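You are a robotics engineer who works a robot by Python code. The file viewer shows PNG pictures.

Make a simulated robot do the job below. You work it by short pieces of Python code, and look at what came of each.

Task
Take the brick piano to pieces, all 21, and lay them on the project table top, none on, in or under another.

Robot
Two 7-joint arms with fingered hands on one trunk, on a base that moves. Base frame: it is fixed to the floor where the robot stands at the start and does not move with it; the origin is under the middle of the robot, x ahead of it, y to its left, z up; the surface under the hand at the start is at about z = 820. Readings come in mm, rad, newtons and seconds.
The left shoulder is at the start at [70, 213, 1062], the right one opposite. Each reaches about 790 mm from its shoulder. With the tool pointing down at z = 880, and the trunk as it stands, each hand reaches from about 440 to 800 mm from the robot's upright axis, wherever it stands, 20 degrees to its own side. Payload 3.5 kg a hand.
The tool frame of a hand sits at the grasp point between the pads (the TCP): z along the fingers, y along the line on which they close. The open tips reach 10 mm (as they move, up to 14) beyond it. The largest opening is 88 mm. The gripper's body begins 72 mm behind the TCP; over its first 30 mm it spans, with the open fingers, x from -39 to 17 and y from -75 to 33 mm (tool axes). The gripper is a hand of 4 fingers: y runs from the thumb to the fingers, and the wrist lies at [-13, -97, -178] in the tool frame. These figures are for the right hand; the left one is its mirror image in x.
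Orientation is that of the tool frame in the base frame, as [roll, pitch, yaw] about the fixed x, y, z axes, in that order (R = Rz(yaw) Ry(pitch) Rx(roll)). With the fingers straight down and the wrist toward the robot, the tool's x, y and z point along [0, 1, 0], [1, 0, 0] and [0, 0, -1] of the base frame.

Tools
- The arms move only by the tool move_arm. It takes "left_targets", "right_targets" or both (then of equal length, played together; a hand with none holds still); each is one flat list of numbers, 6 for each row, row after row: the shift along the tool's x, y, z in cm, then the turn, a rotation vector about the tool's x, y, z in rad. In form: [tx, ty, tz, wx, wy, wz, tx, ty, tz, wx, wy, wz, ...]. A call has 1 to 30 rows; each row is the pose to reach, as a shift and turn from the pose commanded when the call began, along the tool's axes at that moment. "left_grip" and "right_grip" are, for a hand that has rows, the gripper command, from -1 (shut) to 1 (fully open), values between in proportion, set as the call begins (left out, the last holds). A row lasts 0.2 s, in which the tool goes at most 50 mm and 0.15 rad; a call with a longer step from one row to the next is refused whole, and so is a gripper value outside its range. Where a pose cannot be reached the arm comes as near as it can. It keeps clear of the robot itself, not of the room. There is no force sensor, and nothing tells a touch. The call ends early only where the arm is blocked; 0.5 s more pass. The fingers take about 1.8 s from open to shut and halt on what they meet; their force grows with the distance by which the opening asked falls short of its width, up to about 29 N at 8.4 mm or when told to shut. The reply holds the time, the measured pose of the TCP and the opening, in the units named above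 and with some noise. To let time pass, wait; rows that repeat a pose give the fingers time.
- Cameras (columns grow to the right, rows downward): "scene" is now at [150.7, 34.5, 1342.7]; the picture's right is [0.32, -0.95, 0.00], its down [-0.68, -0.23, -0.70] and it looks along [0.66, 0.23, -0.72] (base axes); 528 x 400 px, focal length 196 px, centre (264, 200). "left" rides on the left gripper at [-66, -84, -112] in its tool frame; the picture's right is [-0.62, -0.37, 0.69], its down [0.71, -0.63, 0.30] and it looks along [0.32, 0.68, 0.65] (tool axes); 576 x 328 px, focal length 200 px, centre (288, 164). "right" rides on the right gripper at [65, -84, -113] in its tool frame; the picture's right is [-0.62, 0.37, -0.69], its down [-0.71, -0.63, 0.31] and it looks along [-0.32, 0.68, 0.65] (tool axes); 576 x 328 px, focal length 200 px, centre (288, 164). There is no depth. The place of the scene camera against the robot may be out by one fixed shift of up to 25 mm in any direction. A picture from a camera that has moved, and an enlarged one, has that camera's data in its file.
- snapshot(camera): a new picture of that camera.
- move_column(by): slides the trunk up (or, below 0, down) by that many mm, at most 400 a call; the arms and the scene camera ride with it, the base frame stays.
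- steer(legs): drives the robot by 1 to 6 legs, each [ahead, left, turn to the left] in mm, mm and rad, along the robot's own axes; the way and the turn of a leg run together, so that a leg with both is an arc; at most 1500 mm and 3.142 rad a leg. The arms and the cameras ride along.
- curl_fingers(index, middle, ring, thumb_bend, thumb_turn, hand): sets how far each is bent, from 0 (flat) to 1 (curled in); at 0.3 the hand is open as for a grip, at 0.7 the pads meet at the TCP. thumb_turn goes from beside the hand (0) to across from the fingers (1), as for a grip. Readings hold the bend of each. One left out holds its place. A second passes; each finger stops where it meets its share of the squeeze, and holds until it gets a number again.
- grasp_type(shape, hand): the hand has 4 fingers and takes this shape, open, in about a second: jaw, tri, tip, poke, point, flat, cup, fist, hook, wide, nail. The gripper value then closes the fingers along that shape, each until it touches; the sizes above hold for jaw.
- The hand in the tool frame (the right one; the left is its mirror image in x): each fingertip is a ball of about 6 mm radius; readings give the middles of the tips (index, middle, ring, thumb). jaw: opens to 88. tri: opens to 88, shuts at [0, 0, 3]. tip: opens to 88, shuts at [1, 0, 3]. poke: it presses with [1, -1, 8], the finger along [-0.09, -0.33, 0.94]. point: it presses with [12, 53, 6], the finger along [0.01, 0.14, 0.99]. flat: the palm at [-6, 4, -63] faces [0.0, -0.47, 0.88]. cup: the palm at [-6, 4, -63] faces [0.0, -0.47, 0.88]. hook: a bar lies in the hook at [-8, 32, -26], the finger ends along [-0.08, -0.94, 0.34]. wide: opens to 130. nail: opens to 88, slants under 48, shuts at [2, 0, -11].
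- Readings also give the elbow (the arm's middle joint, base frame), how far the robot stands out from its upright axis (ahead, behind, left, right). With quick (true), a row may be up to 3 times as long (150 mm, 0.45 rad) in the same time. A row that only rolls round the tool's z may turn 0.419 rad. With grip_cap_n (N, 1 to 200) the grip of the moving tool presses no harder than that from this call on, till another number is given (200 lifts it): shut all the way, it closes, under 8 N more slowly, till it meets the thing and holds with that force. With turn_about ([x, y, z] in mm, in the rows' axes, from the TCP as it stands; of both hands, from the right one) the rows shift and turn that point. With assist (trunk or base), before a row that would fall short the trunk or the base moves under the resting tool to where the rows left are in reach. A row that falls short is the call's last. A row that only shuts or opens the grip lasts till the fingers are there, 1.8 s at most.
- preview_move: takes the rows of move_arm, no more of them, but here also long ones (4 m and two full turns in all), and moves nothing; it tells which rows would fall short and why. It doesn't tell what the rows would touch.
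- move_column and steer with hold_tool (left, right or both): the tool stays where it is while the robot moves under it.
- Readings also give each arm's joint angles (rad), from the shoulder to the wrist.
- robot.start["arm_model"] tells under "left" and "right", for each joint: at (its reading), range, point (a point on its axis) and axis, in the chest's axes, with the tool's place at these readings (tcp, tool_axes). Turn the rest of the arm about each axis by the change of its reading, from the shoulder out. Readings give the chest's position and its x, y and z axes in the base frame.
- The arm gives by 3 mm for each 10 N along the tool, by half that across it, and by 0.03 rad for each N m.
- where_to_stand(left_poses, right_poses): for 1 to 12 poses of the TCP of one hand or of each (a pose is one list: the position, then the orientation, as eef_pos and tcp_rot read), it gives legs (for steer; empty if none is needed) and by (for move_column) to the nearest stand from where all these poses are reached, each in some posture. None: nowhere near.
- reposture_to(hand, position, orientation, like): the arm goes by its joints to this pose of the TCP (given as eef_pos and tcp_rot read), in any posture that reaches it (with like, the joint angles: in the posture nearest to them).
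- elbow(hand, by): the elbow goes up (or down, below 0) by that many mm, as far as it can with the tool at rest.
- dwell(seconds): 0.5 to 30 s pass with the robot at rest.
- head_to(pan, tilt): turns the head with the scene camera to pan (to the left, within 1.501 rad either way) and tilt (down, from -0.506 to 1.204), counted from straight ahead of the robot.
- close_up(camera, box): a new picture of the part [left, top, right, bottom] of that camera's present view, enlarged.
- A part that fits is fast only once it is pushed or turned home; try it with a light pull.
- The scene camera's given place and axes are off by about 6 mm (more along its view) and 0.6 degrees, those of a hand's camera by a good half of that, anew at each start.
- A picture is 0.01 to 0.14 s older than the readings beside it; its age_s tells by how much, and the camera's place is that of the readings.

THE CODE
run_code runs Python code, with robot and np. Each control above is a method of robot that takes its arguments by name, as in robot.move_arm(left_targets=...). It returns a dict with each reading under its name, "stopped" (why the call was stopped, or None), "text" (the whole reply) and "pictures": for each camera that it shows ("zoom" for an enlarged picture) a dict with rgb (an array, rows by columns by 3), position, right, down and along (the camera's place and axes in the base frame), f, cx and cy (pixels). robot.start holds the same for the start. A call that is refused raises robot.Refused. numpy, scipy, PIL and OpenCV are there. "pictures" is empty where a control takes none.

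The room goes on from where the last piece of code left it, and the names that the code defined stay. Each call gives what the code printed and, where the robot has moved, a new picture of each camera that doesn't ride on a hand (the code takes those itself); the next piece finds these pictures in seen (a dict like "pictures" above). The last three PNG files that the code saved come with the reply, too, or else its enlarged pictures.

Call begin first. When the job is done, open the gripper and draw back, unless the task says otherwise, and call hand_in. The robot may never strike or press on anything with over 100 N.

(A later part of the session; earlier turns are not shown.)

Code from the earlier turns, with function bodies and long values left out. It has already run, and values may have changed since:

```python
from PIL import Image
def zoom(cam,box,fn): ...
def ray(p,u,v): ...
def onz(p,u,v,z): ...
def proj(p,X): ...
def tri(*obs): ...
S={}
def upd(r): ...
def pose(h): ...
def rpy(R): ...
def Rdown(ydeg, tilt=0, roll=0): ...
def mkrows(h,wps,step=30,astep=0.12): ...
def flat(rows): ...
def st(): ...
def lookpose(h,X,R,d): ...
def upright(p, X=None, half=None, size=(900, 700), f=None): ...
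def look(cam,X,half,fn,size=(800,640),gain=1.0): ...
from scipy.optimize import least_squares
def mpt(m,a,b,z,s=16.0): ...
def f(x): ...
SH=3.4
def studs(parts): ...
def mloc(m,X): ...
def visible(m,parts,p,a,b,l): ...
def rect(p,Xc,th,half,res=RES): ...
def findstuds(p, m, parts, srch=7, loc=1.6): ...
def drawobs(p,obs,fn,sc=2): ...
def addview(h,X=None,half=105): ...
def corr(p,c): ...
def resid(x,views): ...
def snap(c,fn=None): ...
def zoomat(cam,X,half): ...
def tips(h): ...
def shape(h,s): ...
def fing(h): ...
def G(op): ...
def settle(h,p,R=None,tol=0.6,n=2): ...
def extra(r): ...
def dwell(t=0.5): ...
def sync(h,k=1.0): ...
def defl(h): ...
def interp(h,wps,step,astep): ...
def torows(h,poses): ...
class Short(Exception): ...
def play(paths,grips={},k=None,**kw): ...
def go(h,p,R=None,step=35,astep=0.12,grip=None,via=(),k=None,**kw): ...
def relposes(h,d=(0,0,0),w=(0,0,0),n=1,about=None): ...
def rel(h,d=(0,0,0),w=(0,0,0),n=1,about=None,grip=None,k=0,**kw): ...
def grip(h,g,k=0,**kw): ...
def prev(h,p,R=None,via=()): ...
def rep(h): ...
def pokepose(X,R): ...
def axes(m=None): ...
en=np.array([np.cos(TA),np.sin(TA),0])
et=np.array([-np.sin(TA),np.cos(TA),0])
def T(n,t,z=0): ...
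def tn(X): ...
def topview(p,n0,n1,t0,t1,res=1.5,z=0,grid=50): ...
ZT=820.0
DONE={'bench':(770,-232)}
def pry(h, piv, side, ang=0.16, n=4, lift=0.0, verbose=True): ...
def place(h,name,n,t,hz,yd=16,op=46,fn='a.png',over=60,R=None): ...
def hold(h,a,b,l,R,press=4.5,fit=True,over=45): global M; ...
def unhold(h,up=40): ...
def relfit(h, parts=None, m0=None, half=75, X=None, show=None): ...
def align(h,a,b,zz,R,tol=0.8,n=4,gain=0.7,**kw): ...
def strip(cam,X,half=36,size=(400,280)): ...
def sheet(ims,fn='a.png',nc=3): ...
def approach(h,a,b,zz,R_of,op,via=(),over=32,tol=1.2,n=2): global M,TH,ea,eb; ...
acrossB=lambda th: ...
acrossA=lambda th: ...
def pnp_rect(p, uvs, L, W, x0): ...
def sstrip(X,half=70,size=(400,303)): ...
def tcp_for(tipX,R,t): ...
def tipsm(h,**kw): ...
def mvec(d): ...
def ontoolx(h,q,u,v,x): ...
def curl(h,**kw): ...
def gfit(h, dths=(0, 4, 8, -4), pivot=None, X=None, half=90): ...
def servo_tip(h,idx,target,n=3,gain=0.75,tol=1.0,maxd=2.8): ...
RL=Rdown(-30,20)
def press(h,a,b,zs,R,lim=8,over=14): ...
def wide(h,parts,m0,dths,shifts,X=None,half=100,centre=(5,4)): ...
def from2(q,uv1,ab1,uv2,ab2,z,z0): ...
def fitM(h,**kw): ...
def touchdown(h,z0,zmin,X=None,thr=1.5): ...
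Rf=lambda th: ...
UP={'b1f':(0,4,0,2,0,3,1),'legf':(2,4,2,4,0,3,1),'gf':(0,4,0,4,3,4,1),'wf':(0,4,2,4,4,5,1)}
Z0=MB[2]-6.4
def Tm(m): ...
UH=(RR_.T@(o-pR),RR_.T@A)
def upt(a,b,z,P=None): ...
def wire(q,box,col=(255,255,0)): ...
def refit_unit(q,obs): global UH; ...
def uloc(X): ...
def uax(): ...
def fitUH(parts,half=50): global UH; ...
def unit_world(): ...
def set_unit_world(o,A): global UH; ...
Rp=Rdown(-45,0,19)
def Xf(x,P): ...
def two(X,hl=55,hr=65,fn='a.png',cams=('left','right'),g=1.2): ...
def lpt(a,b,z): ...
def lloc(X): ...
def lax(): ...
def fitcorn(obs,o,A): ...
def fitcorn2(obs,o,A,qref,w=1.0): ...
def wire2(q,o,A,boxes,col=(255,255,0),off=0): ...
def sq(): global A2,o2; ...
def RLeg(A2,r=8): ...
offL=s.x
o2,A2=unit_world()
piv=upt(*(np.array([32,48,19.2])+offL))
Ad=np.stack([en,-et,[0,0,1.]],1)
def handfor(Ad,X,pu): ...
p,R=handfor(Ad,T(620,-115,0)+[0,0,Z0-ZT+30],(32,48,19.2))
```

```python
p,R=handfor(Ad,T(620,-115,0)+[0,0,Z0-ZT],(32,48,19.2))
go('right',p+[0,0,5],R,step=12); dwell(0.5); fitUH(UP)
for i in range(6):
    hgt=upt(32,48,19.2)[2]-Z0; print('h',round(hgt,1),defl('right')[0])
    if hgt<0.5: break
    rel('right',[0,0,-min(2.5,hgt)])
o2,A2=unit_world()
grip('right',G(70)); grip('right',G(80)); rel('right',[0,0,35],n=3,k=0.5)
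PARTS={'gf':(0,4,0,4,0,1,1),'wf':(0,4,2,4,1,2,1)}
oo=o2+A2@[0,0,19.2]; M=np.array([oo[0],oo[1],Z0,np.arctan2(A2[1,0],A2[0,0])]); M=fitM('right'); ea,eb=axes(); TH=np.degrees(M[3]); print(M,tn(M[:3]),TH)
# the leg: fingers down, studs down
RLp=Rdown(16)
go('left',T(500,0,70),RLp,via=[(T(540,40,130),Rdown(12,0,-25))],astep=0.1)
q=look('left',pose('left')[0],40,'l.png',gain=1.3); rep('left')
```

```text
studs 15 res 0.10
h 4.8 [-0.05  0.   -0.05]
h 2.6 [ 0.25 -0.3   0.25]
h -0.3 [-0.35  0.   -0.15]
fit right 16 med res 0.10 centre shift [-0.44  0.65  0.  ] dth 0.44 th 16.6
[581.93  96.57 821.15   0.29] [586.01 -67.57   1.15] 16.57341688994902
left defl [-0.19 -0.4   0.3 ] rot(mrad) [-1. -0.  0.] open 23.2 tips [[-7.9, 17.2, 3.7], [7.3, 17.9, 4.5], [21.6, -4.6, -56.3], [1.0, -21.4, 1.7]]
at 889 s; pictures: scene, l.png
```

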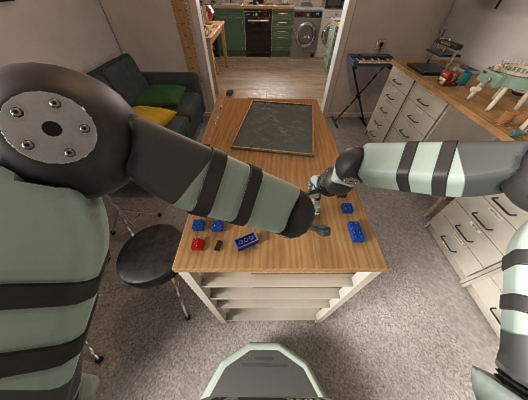

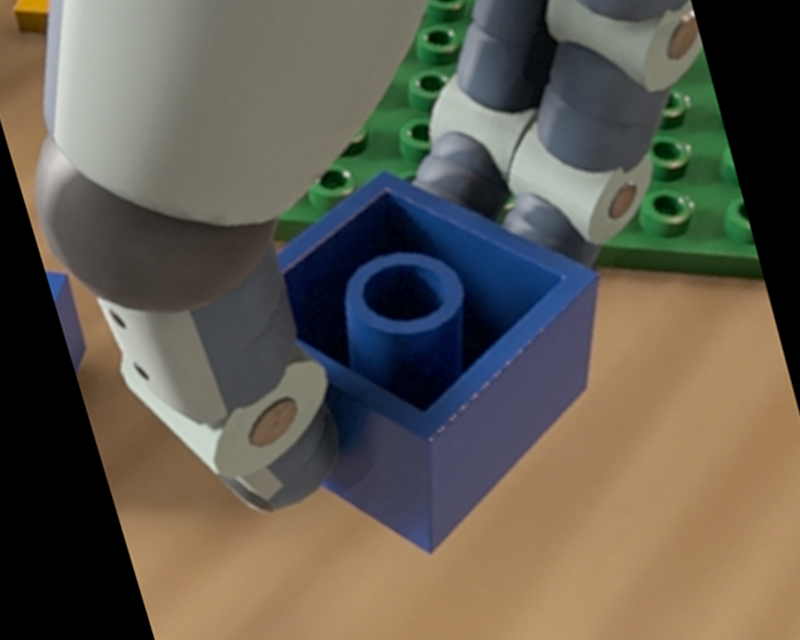

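```python
A0=np.stack([en,-et,[0,0,-1.]],1); o0=pose('left')[0]-A0@[16,16,6]
ob=[(q,(0,32,0),(430,438)),(q,(32,32,0),(599,274)),(q,(32,0,0),(386,172)),(q,(0,32,19.2),(431,553)),(q,(32,32,19.2),(587,392))]
o1,A1=fitcorn(ob,o0,A0); print(A1, tn(o1+A1@[16,16,23.3])-tn(pose('left')[0]))
```

```text
res [ 0.1 -0.2  1.1  0.7 -0.6  0.6 -0.7 -0.   0.3 -1.8]
[[ 0.97  0.24 -0.03]
 [ 0.24 -0.97 -0.07]
 [-0.04  0.06 -1.  ]] [  0.73  -0.7  -20.37]
at 889 s; pictures: none, as the robot has not moved
```

```python
p,R_=pose('left'); Q=A0@A1.T; RLp=Q@R_
go('left',T(485,-10,32),RLp,step=20); touchdown('left',25,17.5,thr=1.2)
grip('left',G(38)); grip('left',G(46)); rel('left',[0,0,60],n=3,k=0.5); DONE['legf']=(485,-10)
go('left',T(600,60,90),Rdown(16,0,-20))
look('scene',T(560,-40,0),130,'s.png',gain=1.2);
```

```text
touchdown at [484.83 -11.13  17.25] [-0.92  0.86  0.95]
at 899 s; pictures: scene, s.png
```

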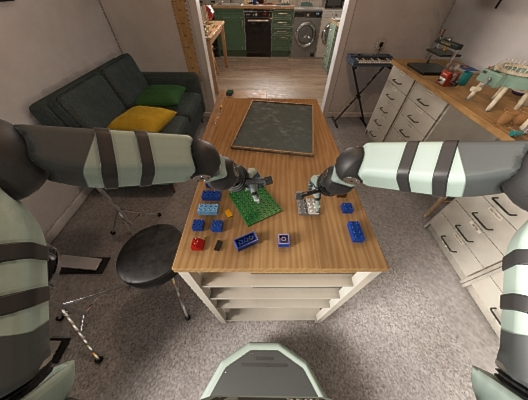

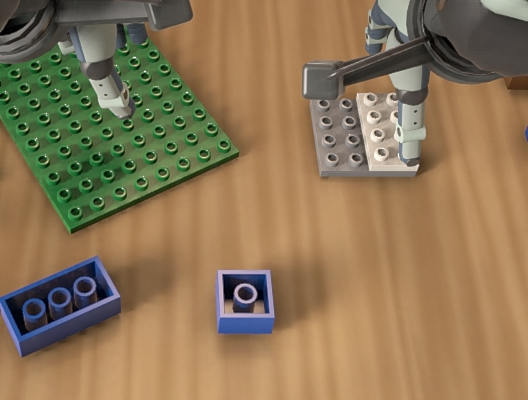

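```python
def ypr(R):
    y=R[:,1]; return np.degrees(np.arctan2(y[1],y[0])), R[:,2]
print(ypr(RL),ypr(Rp))
RH=Rdown(TH-90,32)
rel('right',-et*30+[0,0,15],n=2,k=0.7)
shape('left','poke')
hold('left',3,1,1,RH,press=3.0)
rep('left')
look('left',mpt(M,2.5,2,8),50,'l.png',gain=1.2);
```

```text
(np.float64(-29.999999999999996), array([ 0.3 , -0.17, -0.94])) (np.float64(-45.0), array([ 0.23,  0.23, -0.95]))
fit left 16 med res 0.31 centre shift [ 1.74 -3.47  0.  ] dth 0.07 th 16.6
hold left defl [-0.3   0.26  3.87] tip [ 0.4   1.11 -0.43]
left defl [-0.3   0.26  3.87] rot(mrad) [ -6. -10.  -1.] open 0.1 tips [[-1.7, 1.0, 3.8], [8.8, -2.9, -39.5], [21.8, -6.6, -47.4], [-5.4, -3.7, -34.2]]
at 909 s; pictures: scene, l.png
```

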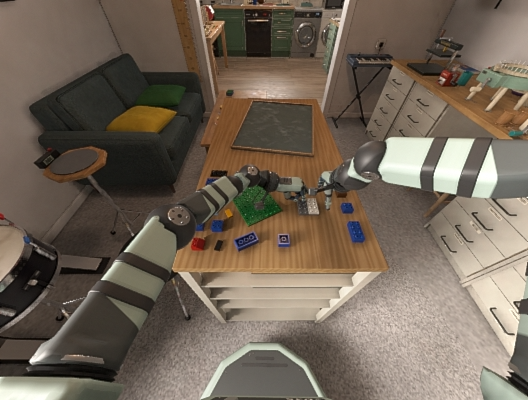

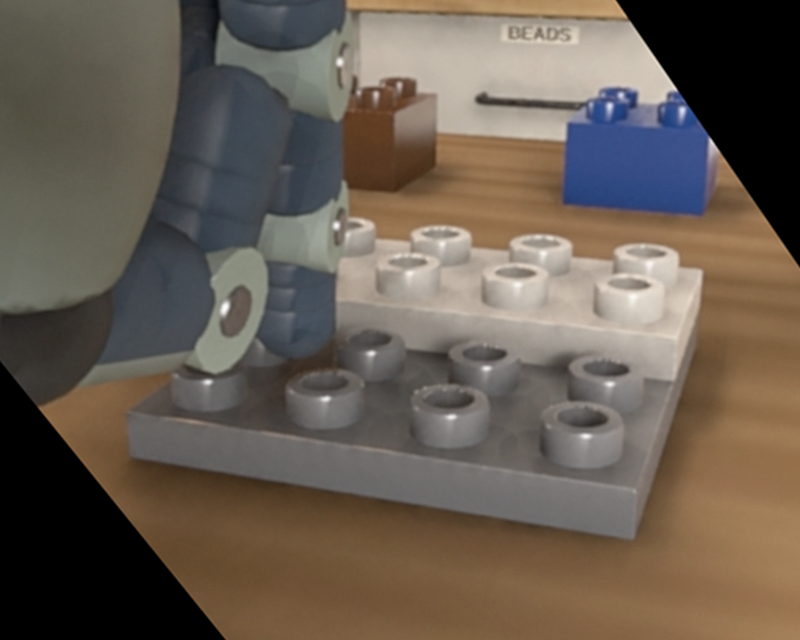

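```python
Mleft=M.copy(); M=np.array([581.93,96.57,821.15,0.2893])
m=approach('right',2,3,12.0,lambda th:Rdown(th,2.5),76,n=3,tol=0.8)
print(np.round(tipsm('right'),1)); rep('left')
qs=two(mpt(M,2,3,8),55,55)
```

```text
fit right 15 med res 0.07 centre shift [2.04 0.31 0.  ] dth 0.24 th 16.8
  align right studs 14 res 0.26 err [-1.22  0.4   0.38] dz_model -0.3 yaw 16.6
[[ 76.4  41.1   9.9]
 [ 77.6  55.1   9.4]
 [ 25.2  70.5  57. ]
 [-12.4  49.4   6.5]]
left defl [ 1.4  -0.14  2.77] rot(mrad) [-2. -3. -2.] open 0.1 tips [[-1.7, 1.0, 3.8], [8.8, -2.9, -39.5], [21.8, -6.6, -47.4], [-5.4, -3.7, -34.2]]
at 911 s; pictures: scene, a.png
```

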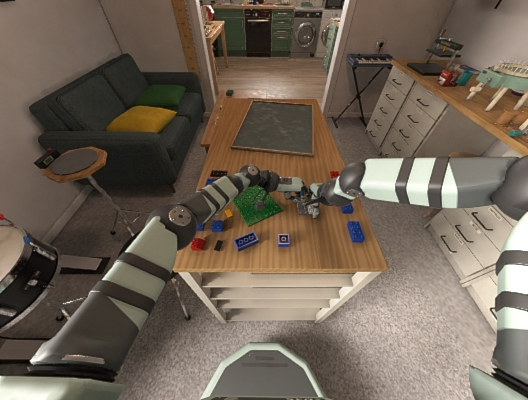

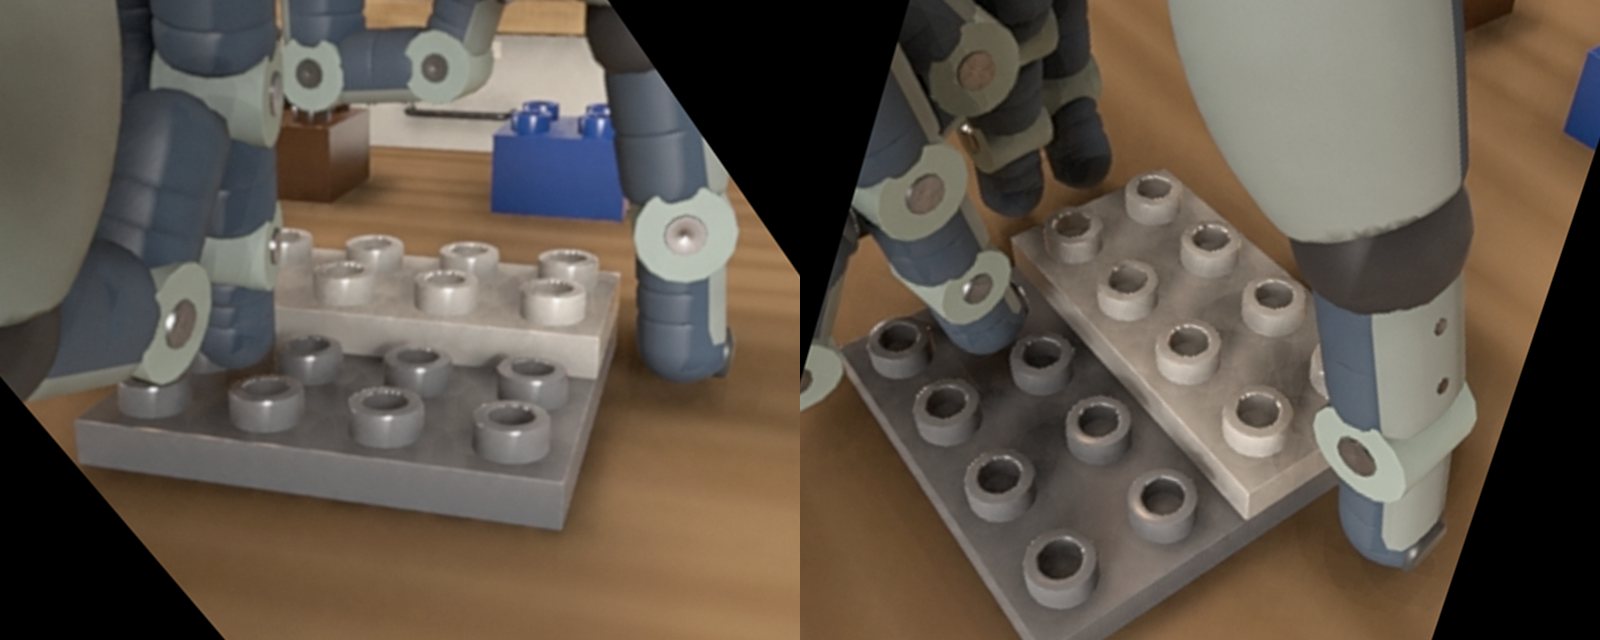

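```python
rel('left',[0,0,-5],n=2); print('holder',defl('left')[0])
grip('right',-1,grip_cap_n=200); dwell(0.5); rep('right'); print(np.round(tipsm('right'),1)[[0,1,3]])
ims=[strip('right',mpt(M,3,2.5,10),32),strip('left',mpt(M,2,3,8),42)]
piv=mpt(M,0,3,6.4)
for i in range(3):
    pry('right',piv,ea,ang=0.03,n=1); print(np.round([mloc(M,x) for x in tips('right')[[0,1,3]]],1).tolist())
    ims+=[strip('right',mpt(M,3,2.5,10),32),strip('left',mpt(M,2,3,8),42)]
sheet(ims,'a.png',4)
```

```text
holder [0.4  0.46 6.97]
right defl [ 0.17  1.84 -0.86] rot(mrad) [-0.  0. -4.] open 57.3 tips [[6.8, 32.3, 2.7], [-7.3, 33.3, 2.9], [-22.0, -4.2, -54.5], [0.0, -37.2, 3.5]]
[[66.6 38.7 10.6]
 [67.7 52.8 10.5]
 [-2.8 45.5  6.9]]
  pry 0 [ 0.34  1.59 -1.42] [-1.  7. -6.] 57.3 | other [0.4  0.96 9.27]
[[65.2, 40.0, 10.8], [66.2, 54.1, 10.6], [-4.1, 46.5, 5.4]]
  pry 0 [ 1.64 -0.25  2.72] [ -3. -10.  -6.] 50.8 | other [ 0.9  -0.24  9.27]
[[64.9, 42.0, 17.1], [61.4, 57.1, 16.9], [-2.5, 50.7, 9.2]]
  pry 0 [ 1.56 -0.18  1.27] [-2. -0. -5.] 49.7 | other [ 1.   -0.24  9.27]
[[64.6, 41.9, 17.3], [61.1, 57.0, 17.0], [-2.7, 50.6, 8.0]]
at 918 s; pictures: scene, a.png
```

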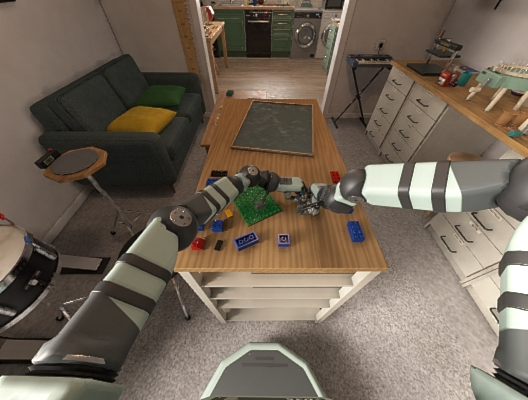

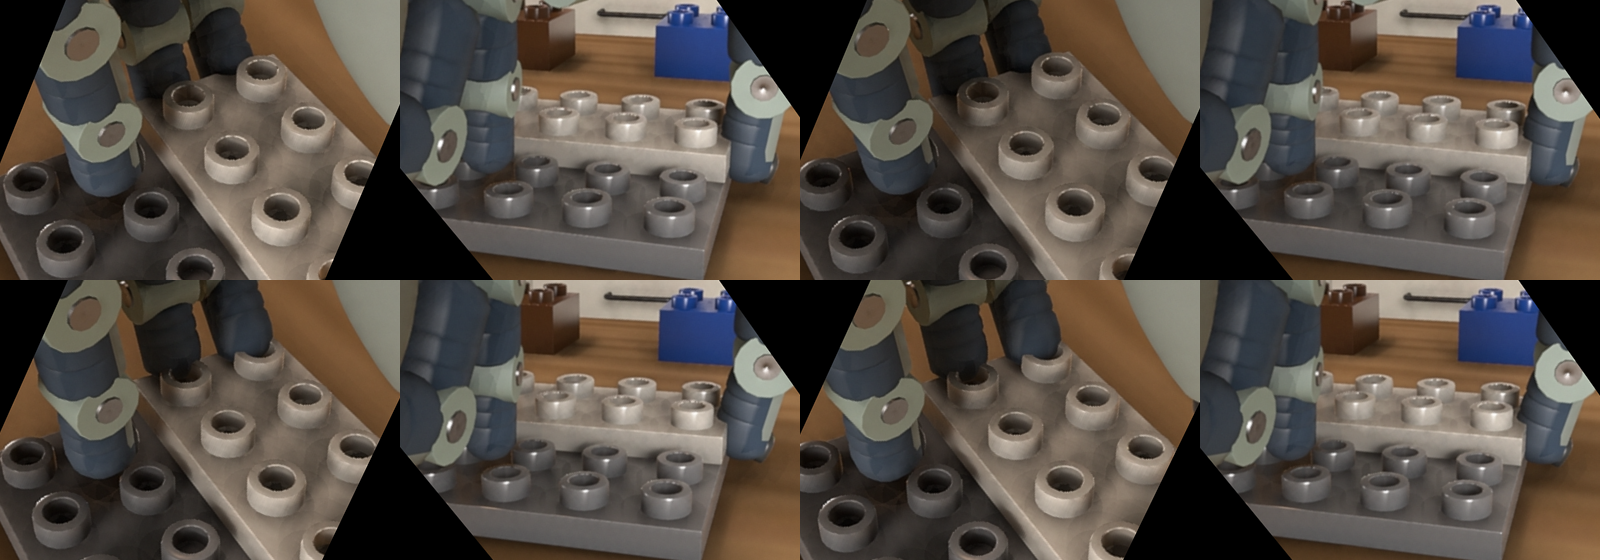

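```python
def setup(h,a,b,zz,R,op,n=4,tol=0.6):
    global M,ea,eb,TH
    grip(h,G(op)); 
    r=relfit(h)
    if r is not None: M=r[0]; ea,eb=axes(); TH=np.degrees(M[3])
    go(h,mpt(M,a,b,zz+4),R,step=10,k=0); go(h,mpt(M,a,b,zz),R,step=10,k=0)
    m=align(h,a,b,zz,R,n=n,tol=tol)
    if m is not None: M=m; ea,eb=axes(); TH=np.degrees(M[3])
    print(np.round([mloc(M,x) for x in tips(h)[[0,1,3]]],1).tolist())
setup('right',2,3,11.5,Rdown(TH,1.0),74)
rel('left',[0,0,-2.0]); print('holder',defl('left')[0])
```

```text
align right studs 13 res 0.19 err [-1.35  0.07 -2.46] dz_model -1.5 yaw 18.2
  align right studs 12 res 0.18 err [ 0.5  -0.07  1.21] dz_model -1.0 yaw 18.1
  align right studs 13 res 0.21 err [-0.49  0.58  0.17] dz_model -1.3 yaw 18.1
[[76.1, 42.4, 9.0], [75.0, 57.3, 8.8], [-12.2, 47.0, 6.7]]
holder [ 1.3  -0.64 11.37]
at 924 s; pictures: scene, 2275_zoom.png, 2279_zoom.png, 2283_zoom.png
```

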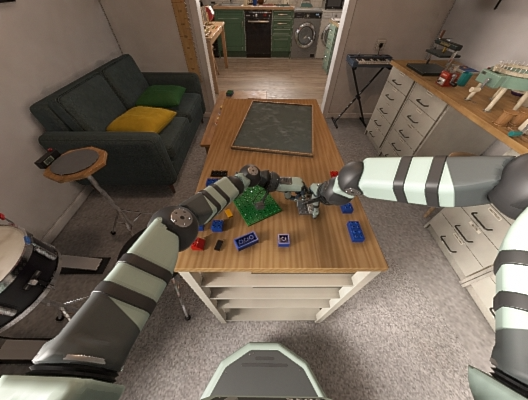

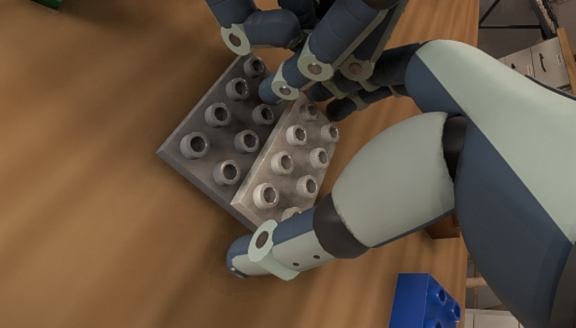

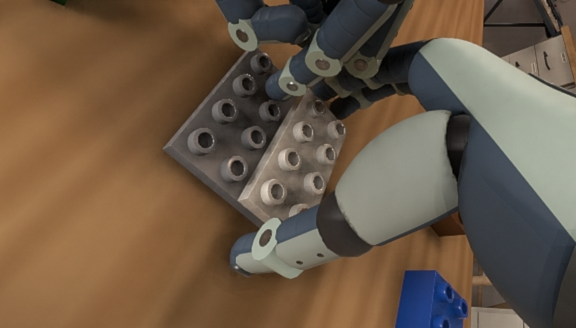

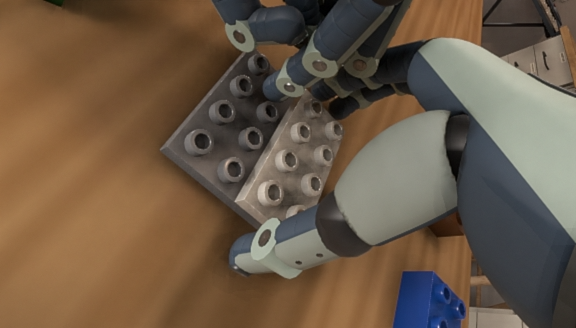

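```python
def tm(h='right'): return np.round([mloc(M,x) for x in tips(h)[[0,1,3]]],1).tolist()
grip('right',-1,grip_cap_n=200); rep('right'); print(tm())
ims=[strip('right',mpt(M,3,2.5,10),32),strip('left',mpt(M,2,3,8),42)]
piv=mpt(M,0,3,6.4); ax=np.cross(ea,[0,0,1.])
rel('right',d=[0,0,0.5],w=ax*0.11,about=piv,n=1); rep('right'); print(tm(),defl('left')[0])
ims+=[strip('right',mpt(M,3,2.5,10),32),strip('left',mpt(M,2,3,8),42)]
sheet(ims,'a.png',4)
```

```text
right defl [ 1.81  1.15 -0.53] rot(mrad) [ 3. -7. -5.] open 51.4 tips [[7.0, 35.3, 3.1], [-8.4, 35.5, 3.6], [-21.1, -5.6, -51.2], [0.3, -34.9, 3.1]]
[[67.3, 42.3, 9.2], [67.1, 57.7, 8.7], [-3.0, 47.0, 7.5]]
right defl [ 1.57 -0.4  -1.56] rot(mrad) [-4. 12. -1.] open 50.1 tips [[7.0, 35.3, 3.1], [-7.7, 35.2, 3.3], [-20.6, -5.3, -53.0], [0.3, -34.9, 3.1]]
[[65.9, 43.6, 15.1], [65.4, 58.3, 14.9], [-4.0, 48.6, 7.1]] [ 1.4  -0.64 11.37]
at 927 s; pictures: scene, a.png
```

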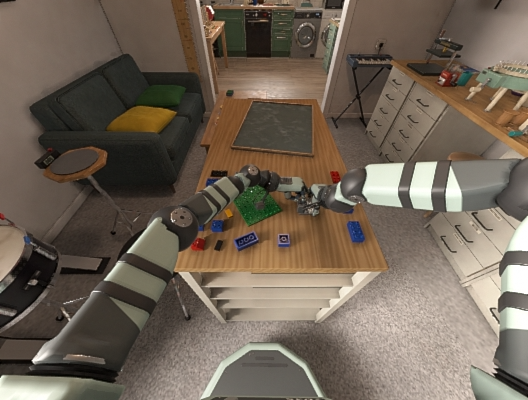

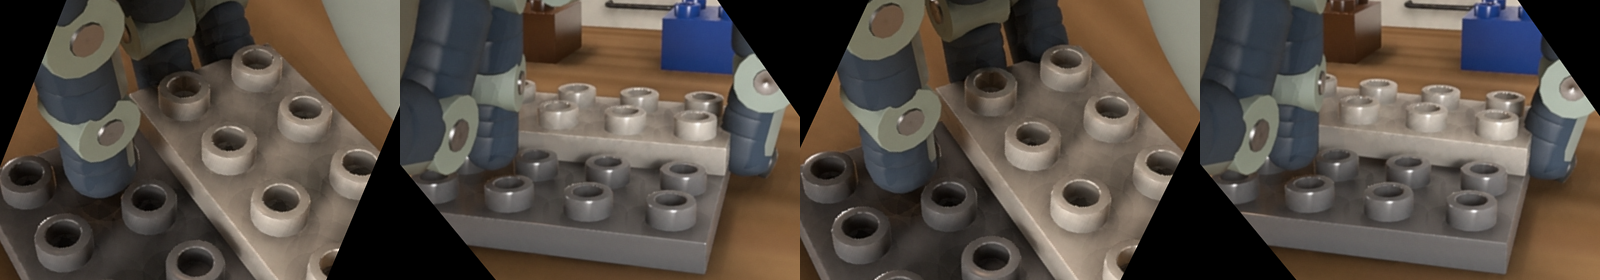

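```python
qs=two(mpt(M,2.3,2.5,9),38,38)
look('scene',mpt(M,2,3,8),45,'s.png',gain=1.3); rep('right')
```

```text
right defl [ 1.57 -0.4  -1.56] rot(mrad) [-4. 12. -1.] open 50.1 tips [[7.0, 35.3, 3.1], [-7.7, 35.2, 3.3], [-20.6, -5.3, -53.0], [0.3, -34.9, 3.1]]
at 927 s; pictures: a.png, s.png
```

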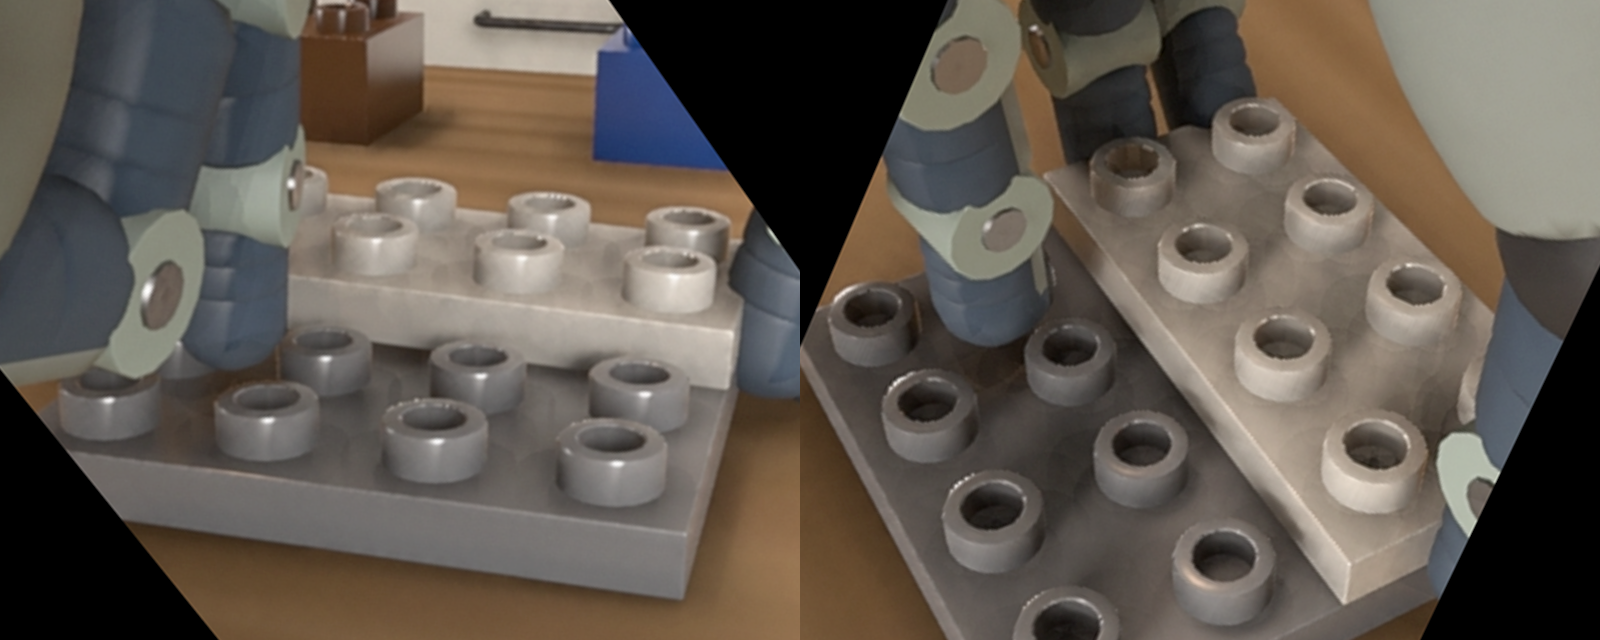

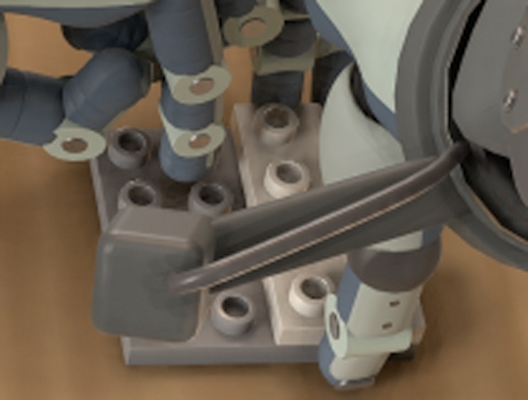

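```python
rel('right',d=[0,0,0.3],w=ax*0.08,about=piv,n=1); rep('right'); print(tm(),defl('left')[0])
qs=two(mpt(M,2.3,2.5,9),42,42)
```

```text
right defl [ 0.06 -0.74 -0.14] rot(mrad) [-4.  2.  0.] open 36.5 tips [[5.9, 17.6, 1.9], [-8.0, 32.7, 3.6], [-20.6, -2.9, -55.2], [-2.0, -28.9, 2.7]]
[[45.6, 44.1, 19.9], [60.5, 58.3, 21.2], [0.1, 50.9, 9.6]] [2.7  1.96 8.87]
at 927 s; pictures: scene, a.png
```

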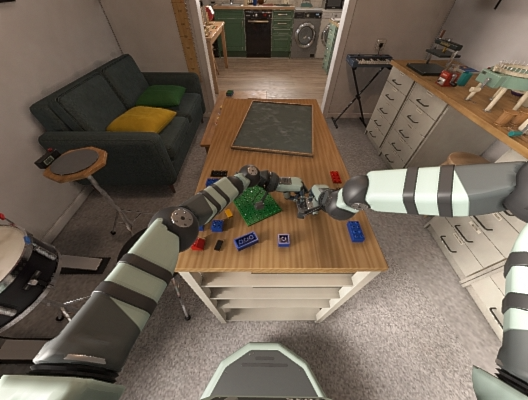

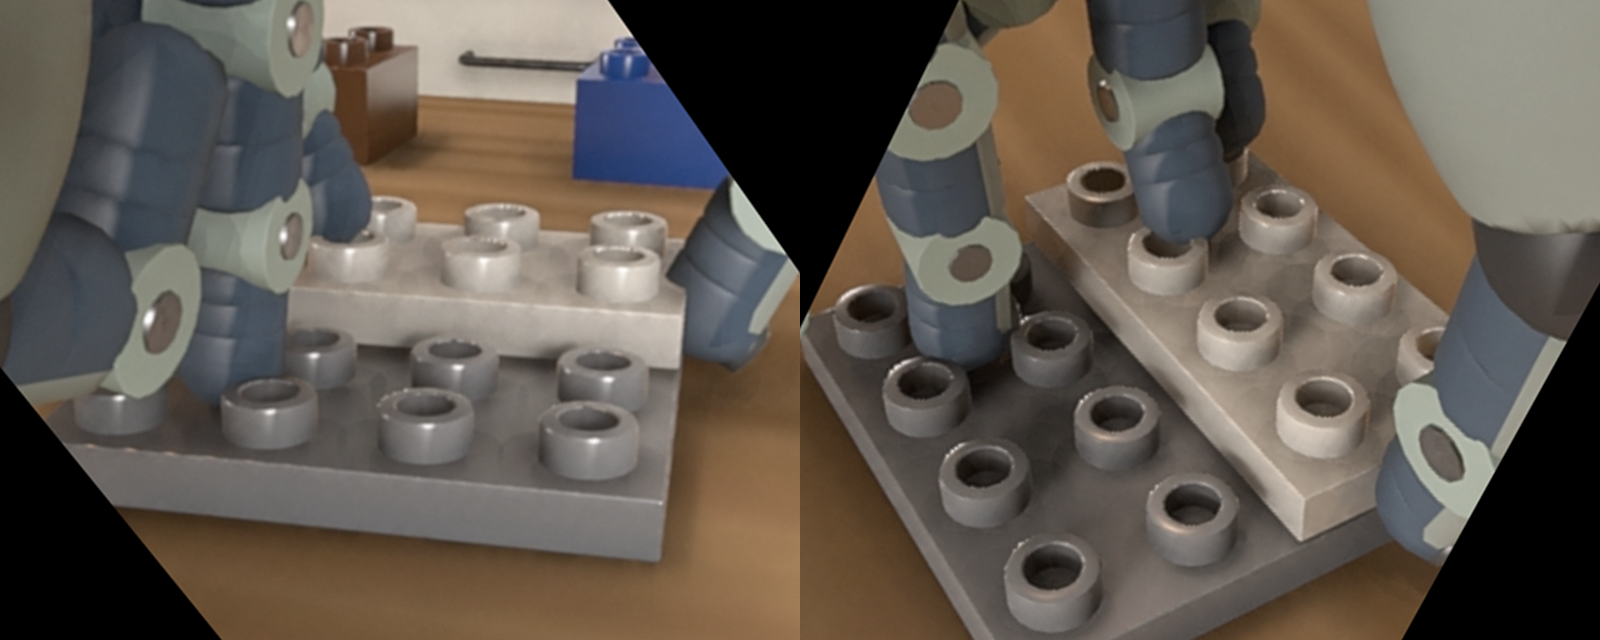

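```python
rel('right',[0,0,3]); grip('right',G(76)); go('right',mpt(M,2,3,35),Rdown(TH,1),step=15)
M=fitM('right'); ea,eb=axes(); TH=np.degrees(M[3]); rep('left')
qs=two(mpt(M,2.3,2.5,9),42,42)
```

```text
fit right 13 med res 0.40 centre shift [4.18 5.25 0.  ] dth 3.90 th 22.0
left defl [0.4  1.36 8.57] rot(mrad) [-6. -6. -2.] open 0.1 tips [[-3.7, -5.6, -0.1], [7.5, -3.3, -40.7], [21.8, -6.6, -47.4], [-5.4, -3.7, -34.2]]
at 931 s; pictures: scene, a.png
```

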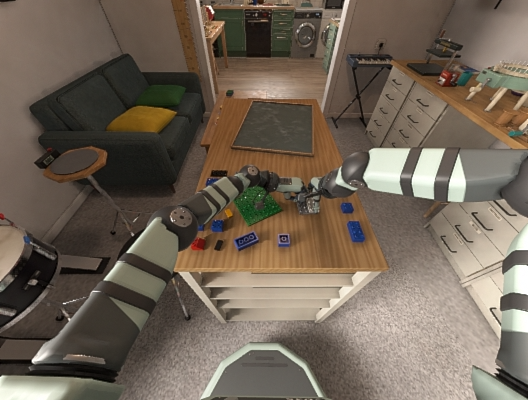

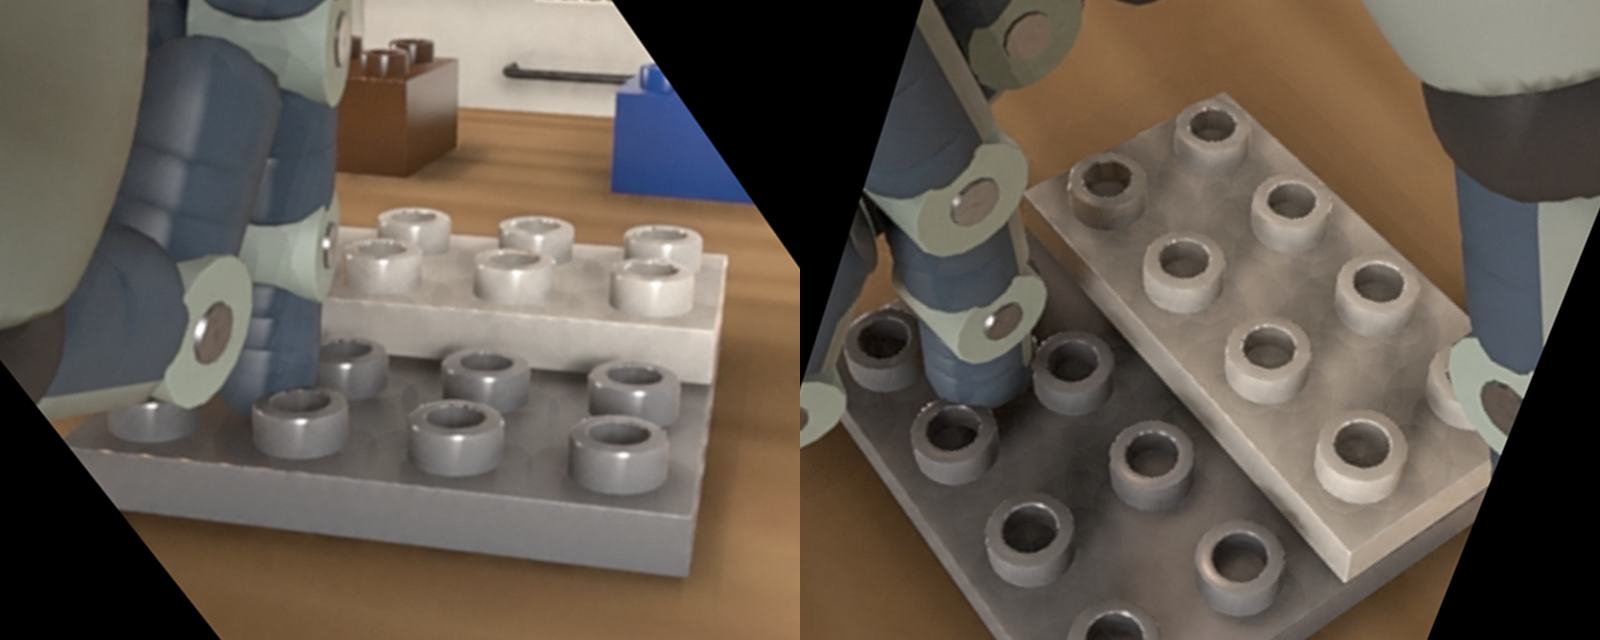

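```python
rel('left',[0,0,5],n=2); rel('left',[0,0,5],n=2); rel('left',[0,0,18],n=2,k=0.7); rep('left')
def whitez(h='right',g='gf',w='wf'):
    z=zoomat(h,mpt(M,2,2,8),55)
    m=M.copy()
    for it in range(2):
        ob=np.array(findstuds(z,m,PARTS,srch=5 if it==0 else 3,loc=3))
        og=ob[ob[:,2]==1]
        s=least_squares(lambda x:np.r_[(proj(z,np.array([mpt(x,a,b,l*6.4+SH) for a,b,l in og[:,:3]]))-og[:,3:5]).ravel(),(x[2]-m[2])/1.0],m,loss='cauchy'); m=s.x
    for a,b,l,u,v in ob[ob[:,2]==2][:,:5]:
        r=least_squares(lambda d:proj(z,mpt(m,a,b,12.8+SH+d[0]))-[u,v],[0.]); print((a,b),'dz %.1f res %.1f'%(r.x[0],np.linalg.norm(r.fun)),end='; ')
    print(len(og)); return m
M=whitez(); ea,eb=axes(); TH=np.degrees(M[3]); print(M,TH)
qs=two(mpt(M,2.3,2.5,9),42,42)
```

```text
left defl [ 0.   -0.13  0.29] rot(mrad) [ 0.  1. -1.] open 0.1 tips [[-1.3, -0.4, 2.6], [7.5, -3.3, -40.7], [21.8, -6.6, -47.4], [-5.4, -3.7, -34.2]]
(np.float64(0.5), np.float64(2.5)) dz 0.4 res 0.1; (np.float64(1.5), np.float64(2.5)) dz 0.7 res 0.1; (np.float64(1.5), np.float64(3.5)) dz 0.6 res 0.1; (np.float64(2.5), np.float64(2.5)) dz 0.6 res 0.3; (np.float64(2.5), np.float64(3.5)) dz 0.7 res 0.5; (np.float64(3.5), np.float64(2.5)) dz 0.9 res 0.2; (np.float64(3.5), np.float64(3.5)) dz 0.8 res 0.3; 8
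[583.38  92.18 821.31   0.37] 20.937866832144966
at 934 s; pictures: scene, a.png
```

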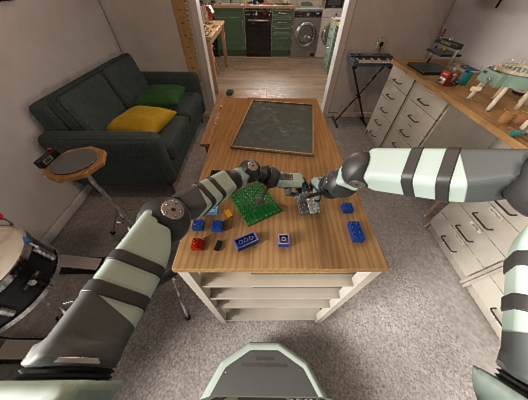

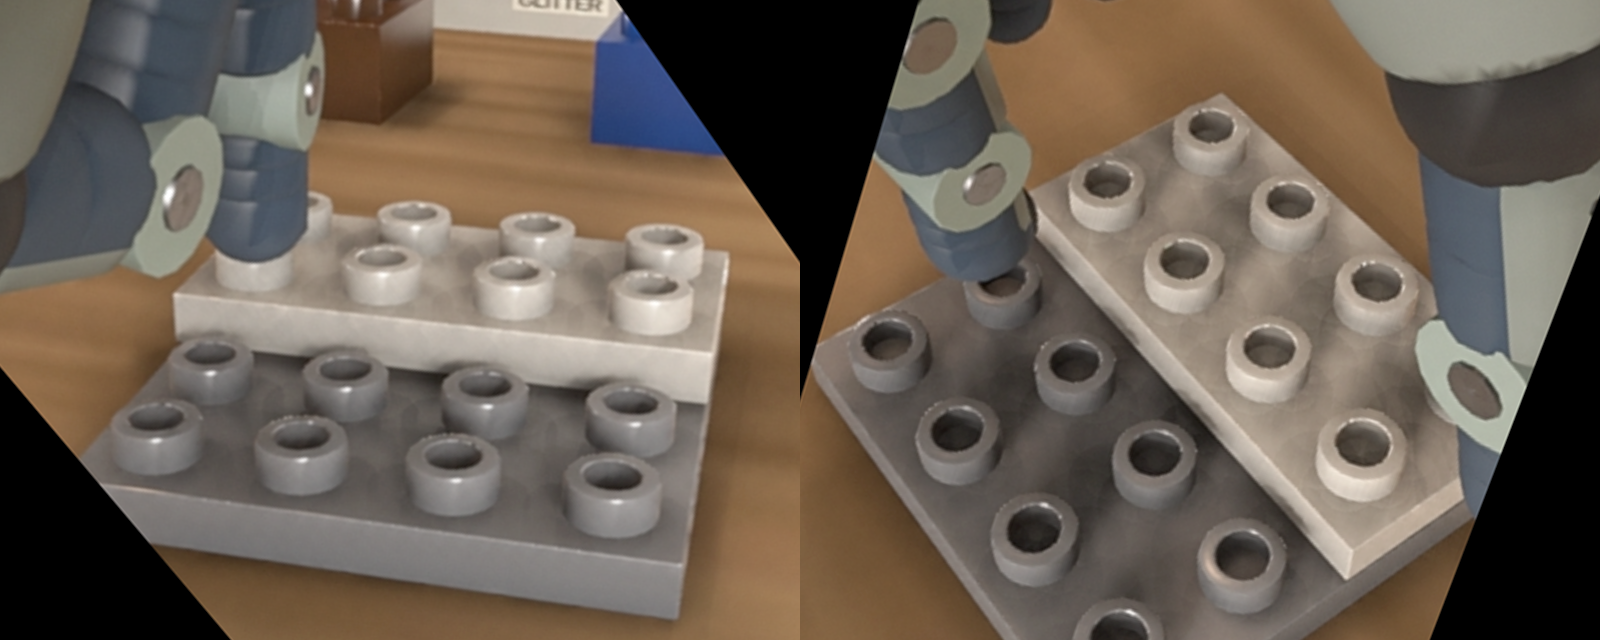

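```python
Mr=M.copy(); RH=Rdown(TH-90,27)
hold('left',3,1,1,RH,press=5.5,over=30); rep('left')
M=Mr.copy()
setup('right',2,3,12.3,Rdown(TH,1.0),74)
grip('right',-1,grip_cap_n=200); rep('right'); print(tm())
ims=[strip('right',mpt(M,3,2.5,10),32),strip('left',mpt(M,2,3,8),42)]
piv=mpt(M,0,3,6.4); ax=np.cross(ea,[0,0,1.])
rel('right',d=[0,0,1.0],w=ax*0.09,about=piv,n=1); rep('right'); print(tm(),defl('left')[0])
qs=two(mpt(M,2.3,2.5,9),42,42)
```

```text
fit left 14 med res 0.14 centre shift [ 0.47 -0.07  0.  ] dth 0.43 th 21.4
hold left defl [0.23 0.5  2.9 ] tip [ 1.39 -0.73 -3.6 ]
left defl [0.23 0.5  2.9 ] rot(mrad) [-5. -2. -2.] open 0.1 tips [[-1.3, -0.4, 2.6], [7.2, -3.6, -38.3], [21.8, -6.6, -47.4], [-5.4, -3.7, -34.2]]
  align right studs 13 res 0.26 err [-0.56  1.89  0.31] dz_model 0.1 yaw 21.1
  align right studs 12 res 0.21 err [ 2.05 -1.77  1.67] dz_model 1.1 yaw 21.1
  align right studs 12 res 0.24 err [ 1.02 -3.04 -0.39] dz_model 0.2 yaw 20.9
  align right studs 13 res 0.25 err [-1.04 -0.51  1.16] dz_model 1.0 yaw 20.8
[[76.1, 41.7, 9.2], [75.9, 54.8, 9.7], [-10.5, 47.4, 7.5]]
right defl [-0.38  1.04 -1.43] rot(mrad) [-1. -4. -6.] open 52.2 tips [[6.8, 34.4, 2.9], [-7.1, 35.7, 2.8], [-21.3, -5.7, -50.9], [0.5, -35.1, 2.9]]
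[[67.2, 41.3, 8.7], [68.4, 55.2, 8.9], [-2.3, 47.3, 7.3]]
right defl [ 0.45  0.58 -2.34] rot(mrad) [-0.  7. -5.] open 51.0 tips [[8.4, 34.8, 3.8], [-6.4, 34.8, 2.6], [-20.5, -4.6, -53.4], [0.5, -35.1, 2.9]]
[[67.7, 40.4, 13.7], [67.5, 55.2, 14.8], [-2.0, 48.1, 7.5]] [ 1.33 -0.6   6.  ]
at 946 s; pictures: scene, a.png
```

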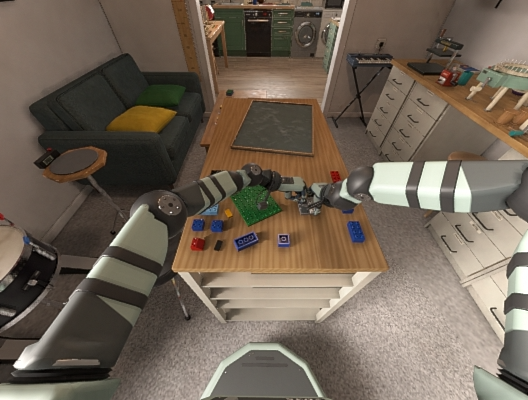

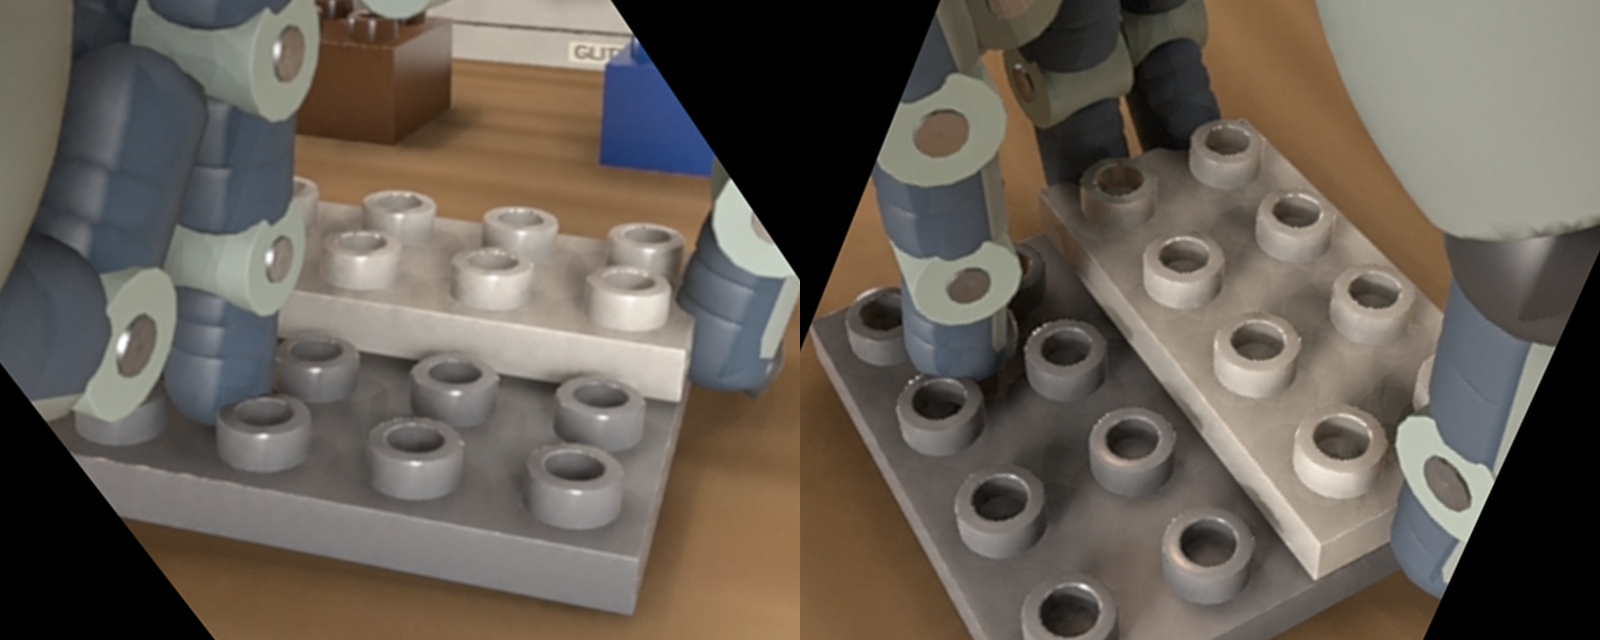

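```python
def whitez(h='right',srch=4,loc=4):
    z=zoomat(h,mpt(M,2,2,8),55); m=M.copy()
    for it in range(2):
        ob=np.array(findstuds(z,m,PARTS,srch=srch,loc=loc))
        og=ob[ob[:,2]==1]
        s=least_squares(lambda x:np.r_[(proj(z,np.array([mpt(x,a,b,l*6.4+SH) for a,b,l in og[:,:3]]))-og[:,3:5]).ravel(),(x[2]-m[2])/1.0],m,loss='cauchy'); m=s.x
    for a,b,l,u,v in ob[ob[:,2]==2][:,:5]:
        r=least_squares(lambda d:proj(z,mpt(m,a,b,12.8+SH+d[0]))-[u,v],[0.]); print('(%.1f,%.1f) %.1f/%.1f'%(a,b,r.x[0],np.linalg.norm(r.fun)),end='; ')
    print(len(og)); return m
m=whitez()
grip('right',G(74)); rep('right'); m=whitez(); print(tm())
qs=two(mpt(M,2.3,2.5,9),42,42)
```

```text
(0.5,2.5) -0.5/1.7; (1.5,2.5) -0.0/0.9; (1.5,3.5) 0.1/1.3; (2.5,2.5) 0.6/0.6; (2.5,3.5) 0.5/0.8; 7
right defl [-0.15  0.98  0.36] rot(mrad) [ 1. -4. -6.] open 77.8 tips [[7.2, 48.1, 2.8], [-8.0, 43.5, 3.2], [-20.9, -6.1, -46.6], [0.2, -43.9, 2.5]]
(3.5,3.5) -1.0/3.5; 1
[[80.4, 41.1, 19.2], [75.8, 56.2, 18.3], [-11.1, 47.7, 9.3]]
at 947 s; pictures: scene, a.png
```

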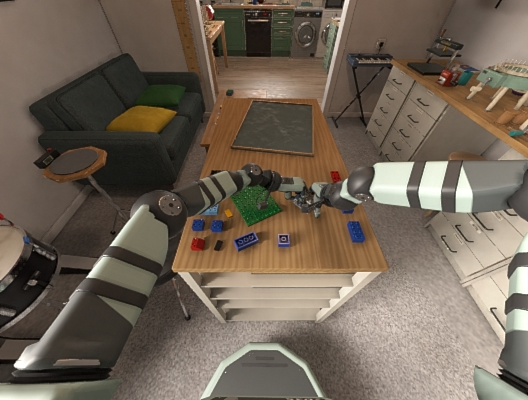

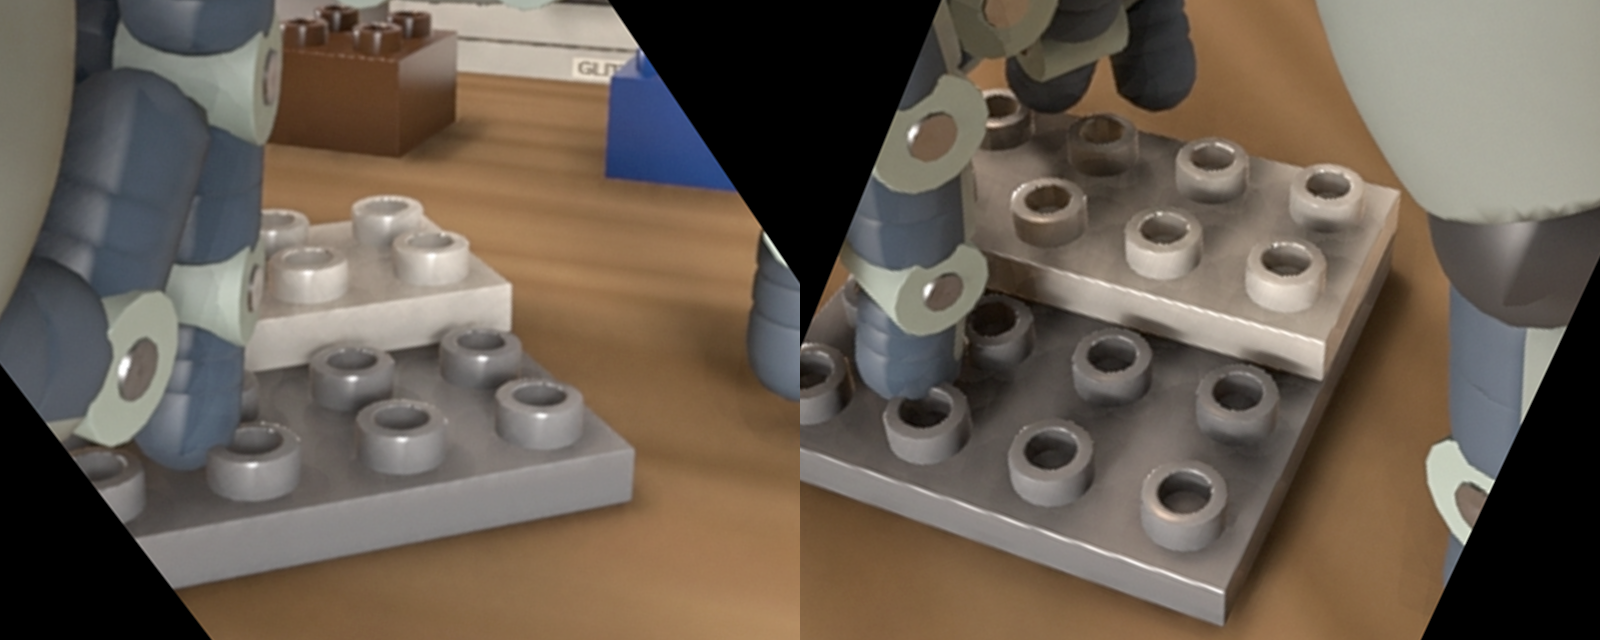

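```python
rel('right',[0,0,22],n=2,k=0.7); rel('left',[0,0,5],n=2); rel('left',[0,0,22],n=3,k=0.7)
q=look('right',mpt(M,2.5,2,8),55,'r.png',gain=1.2)
```

```text
at 950 s; pictures: scene, r.png
```

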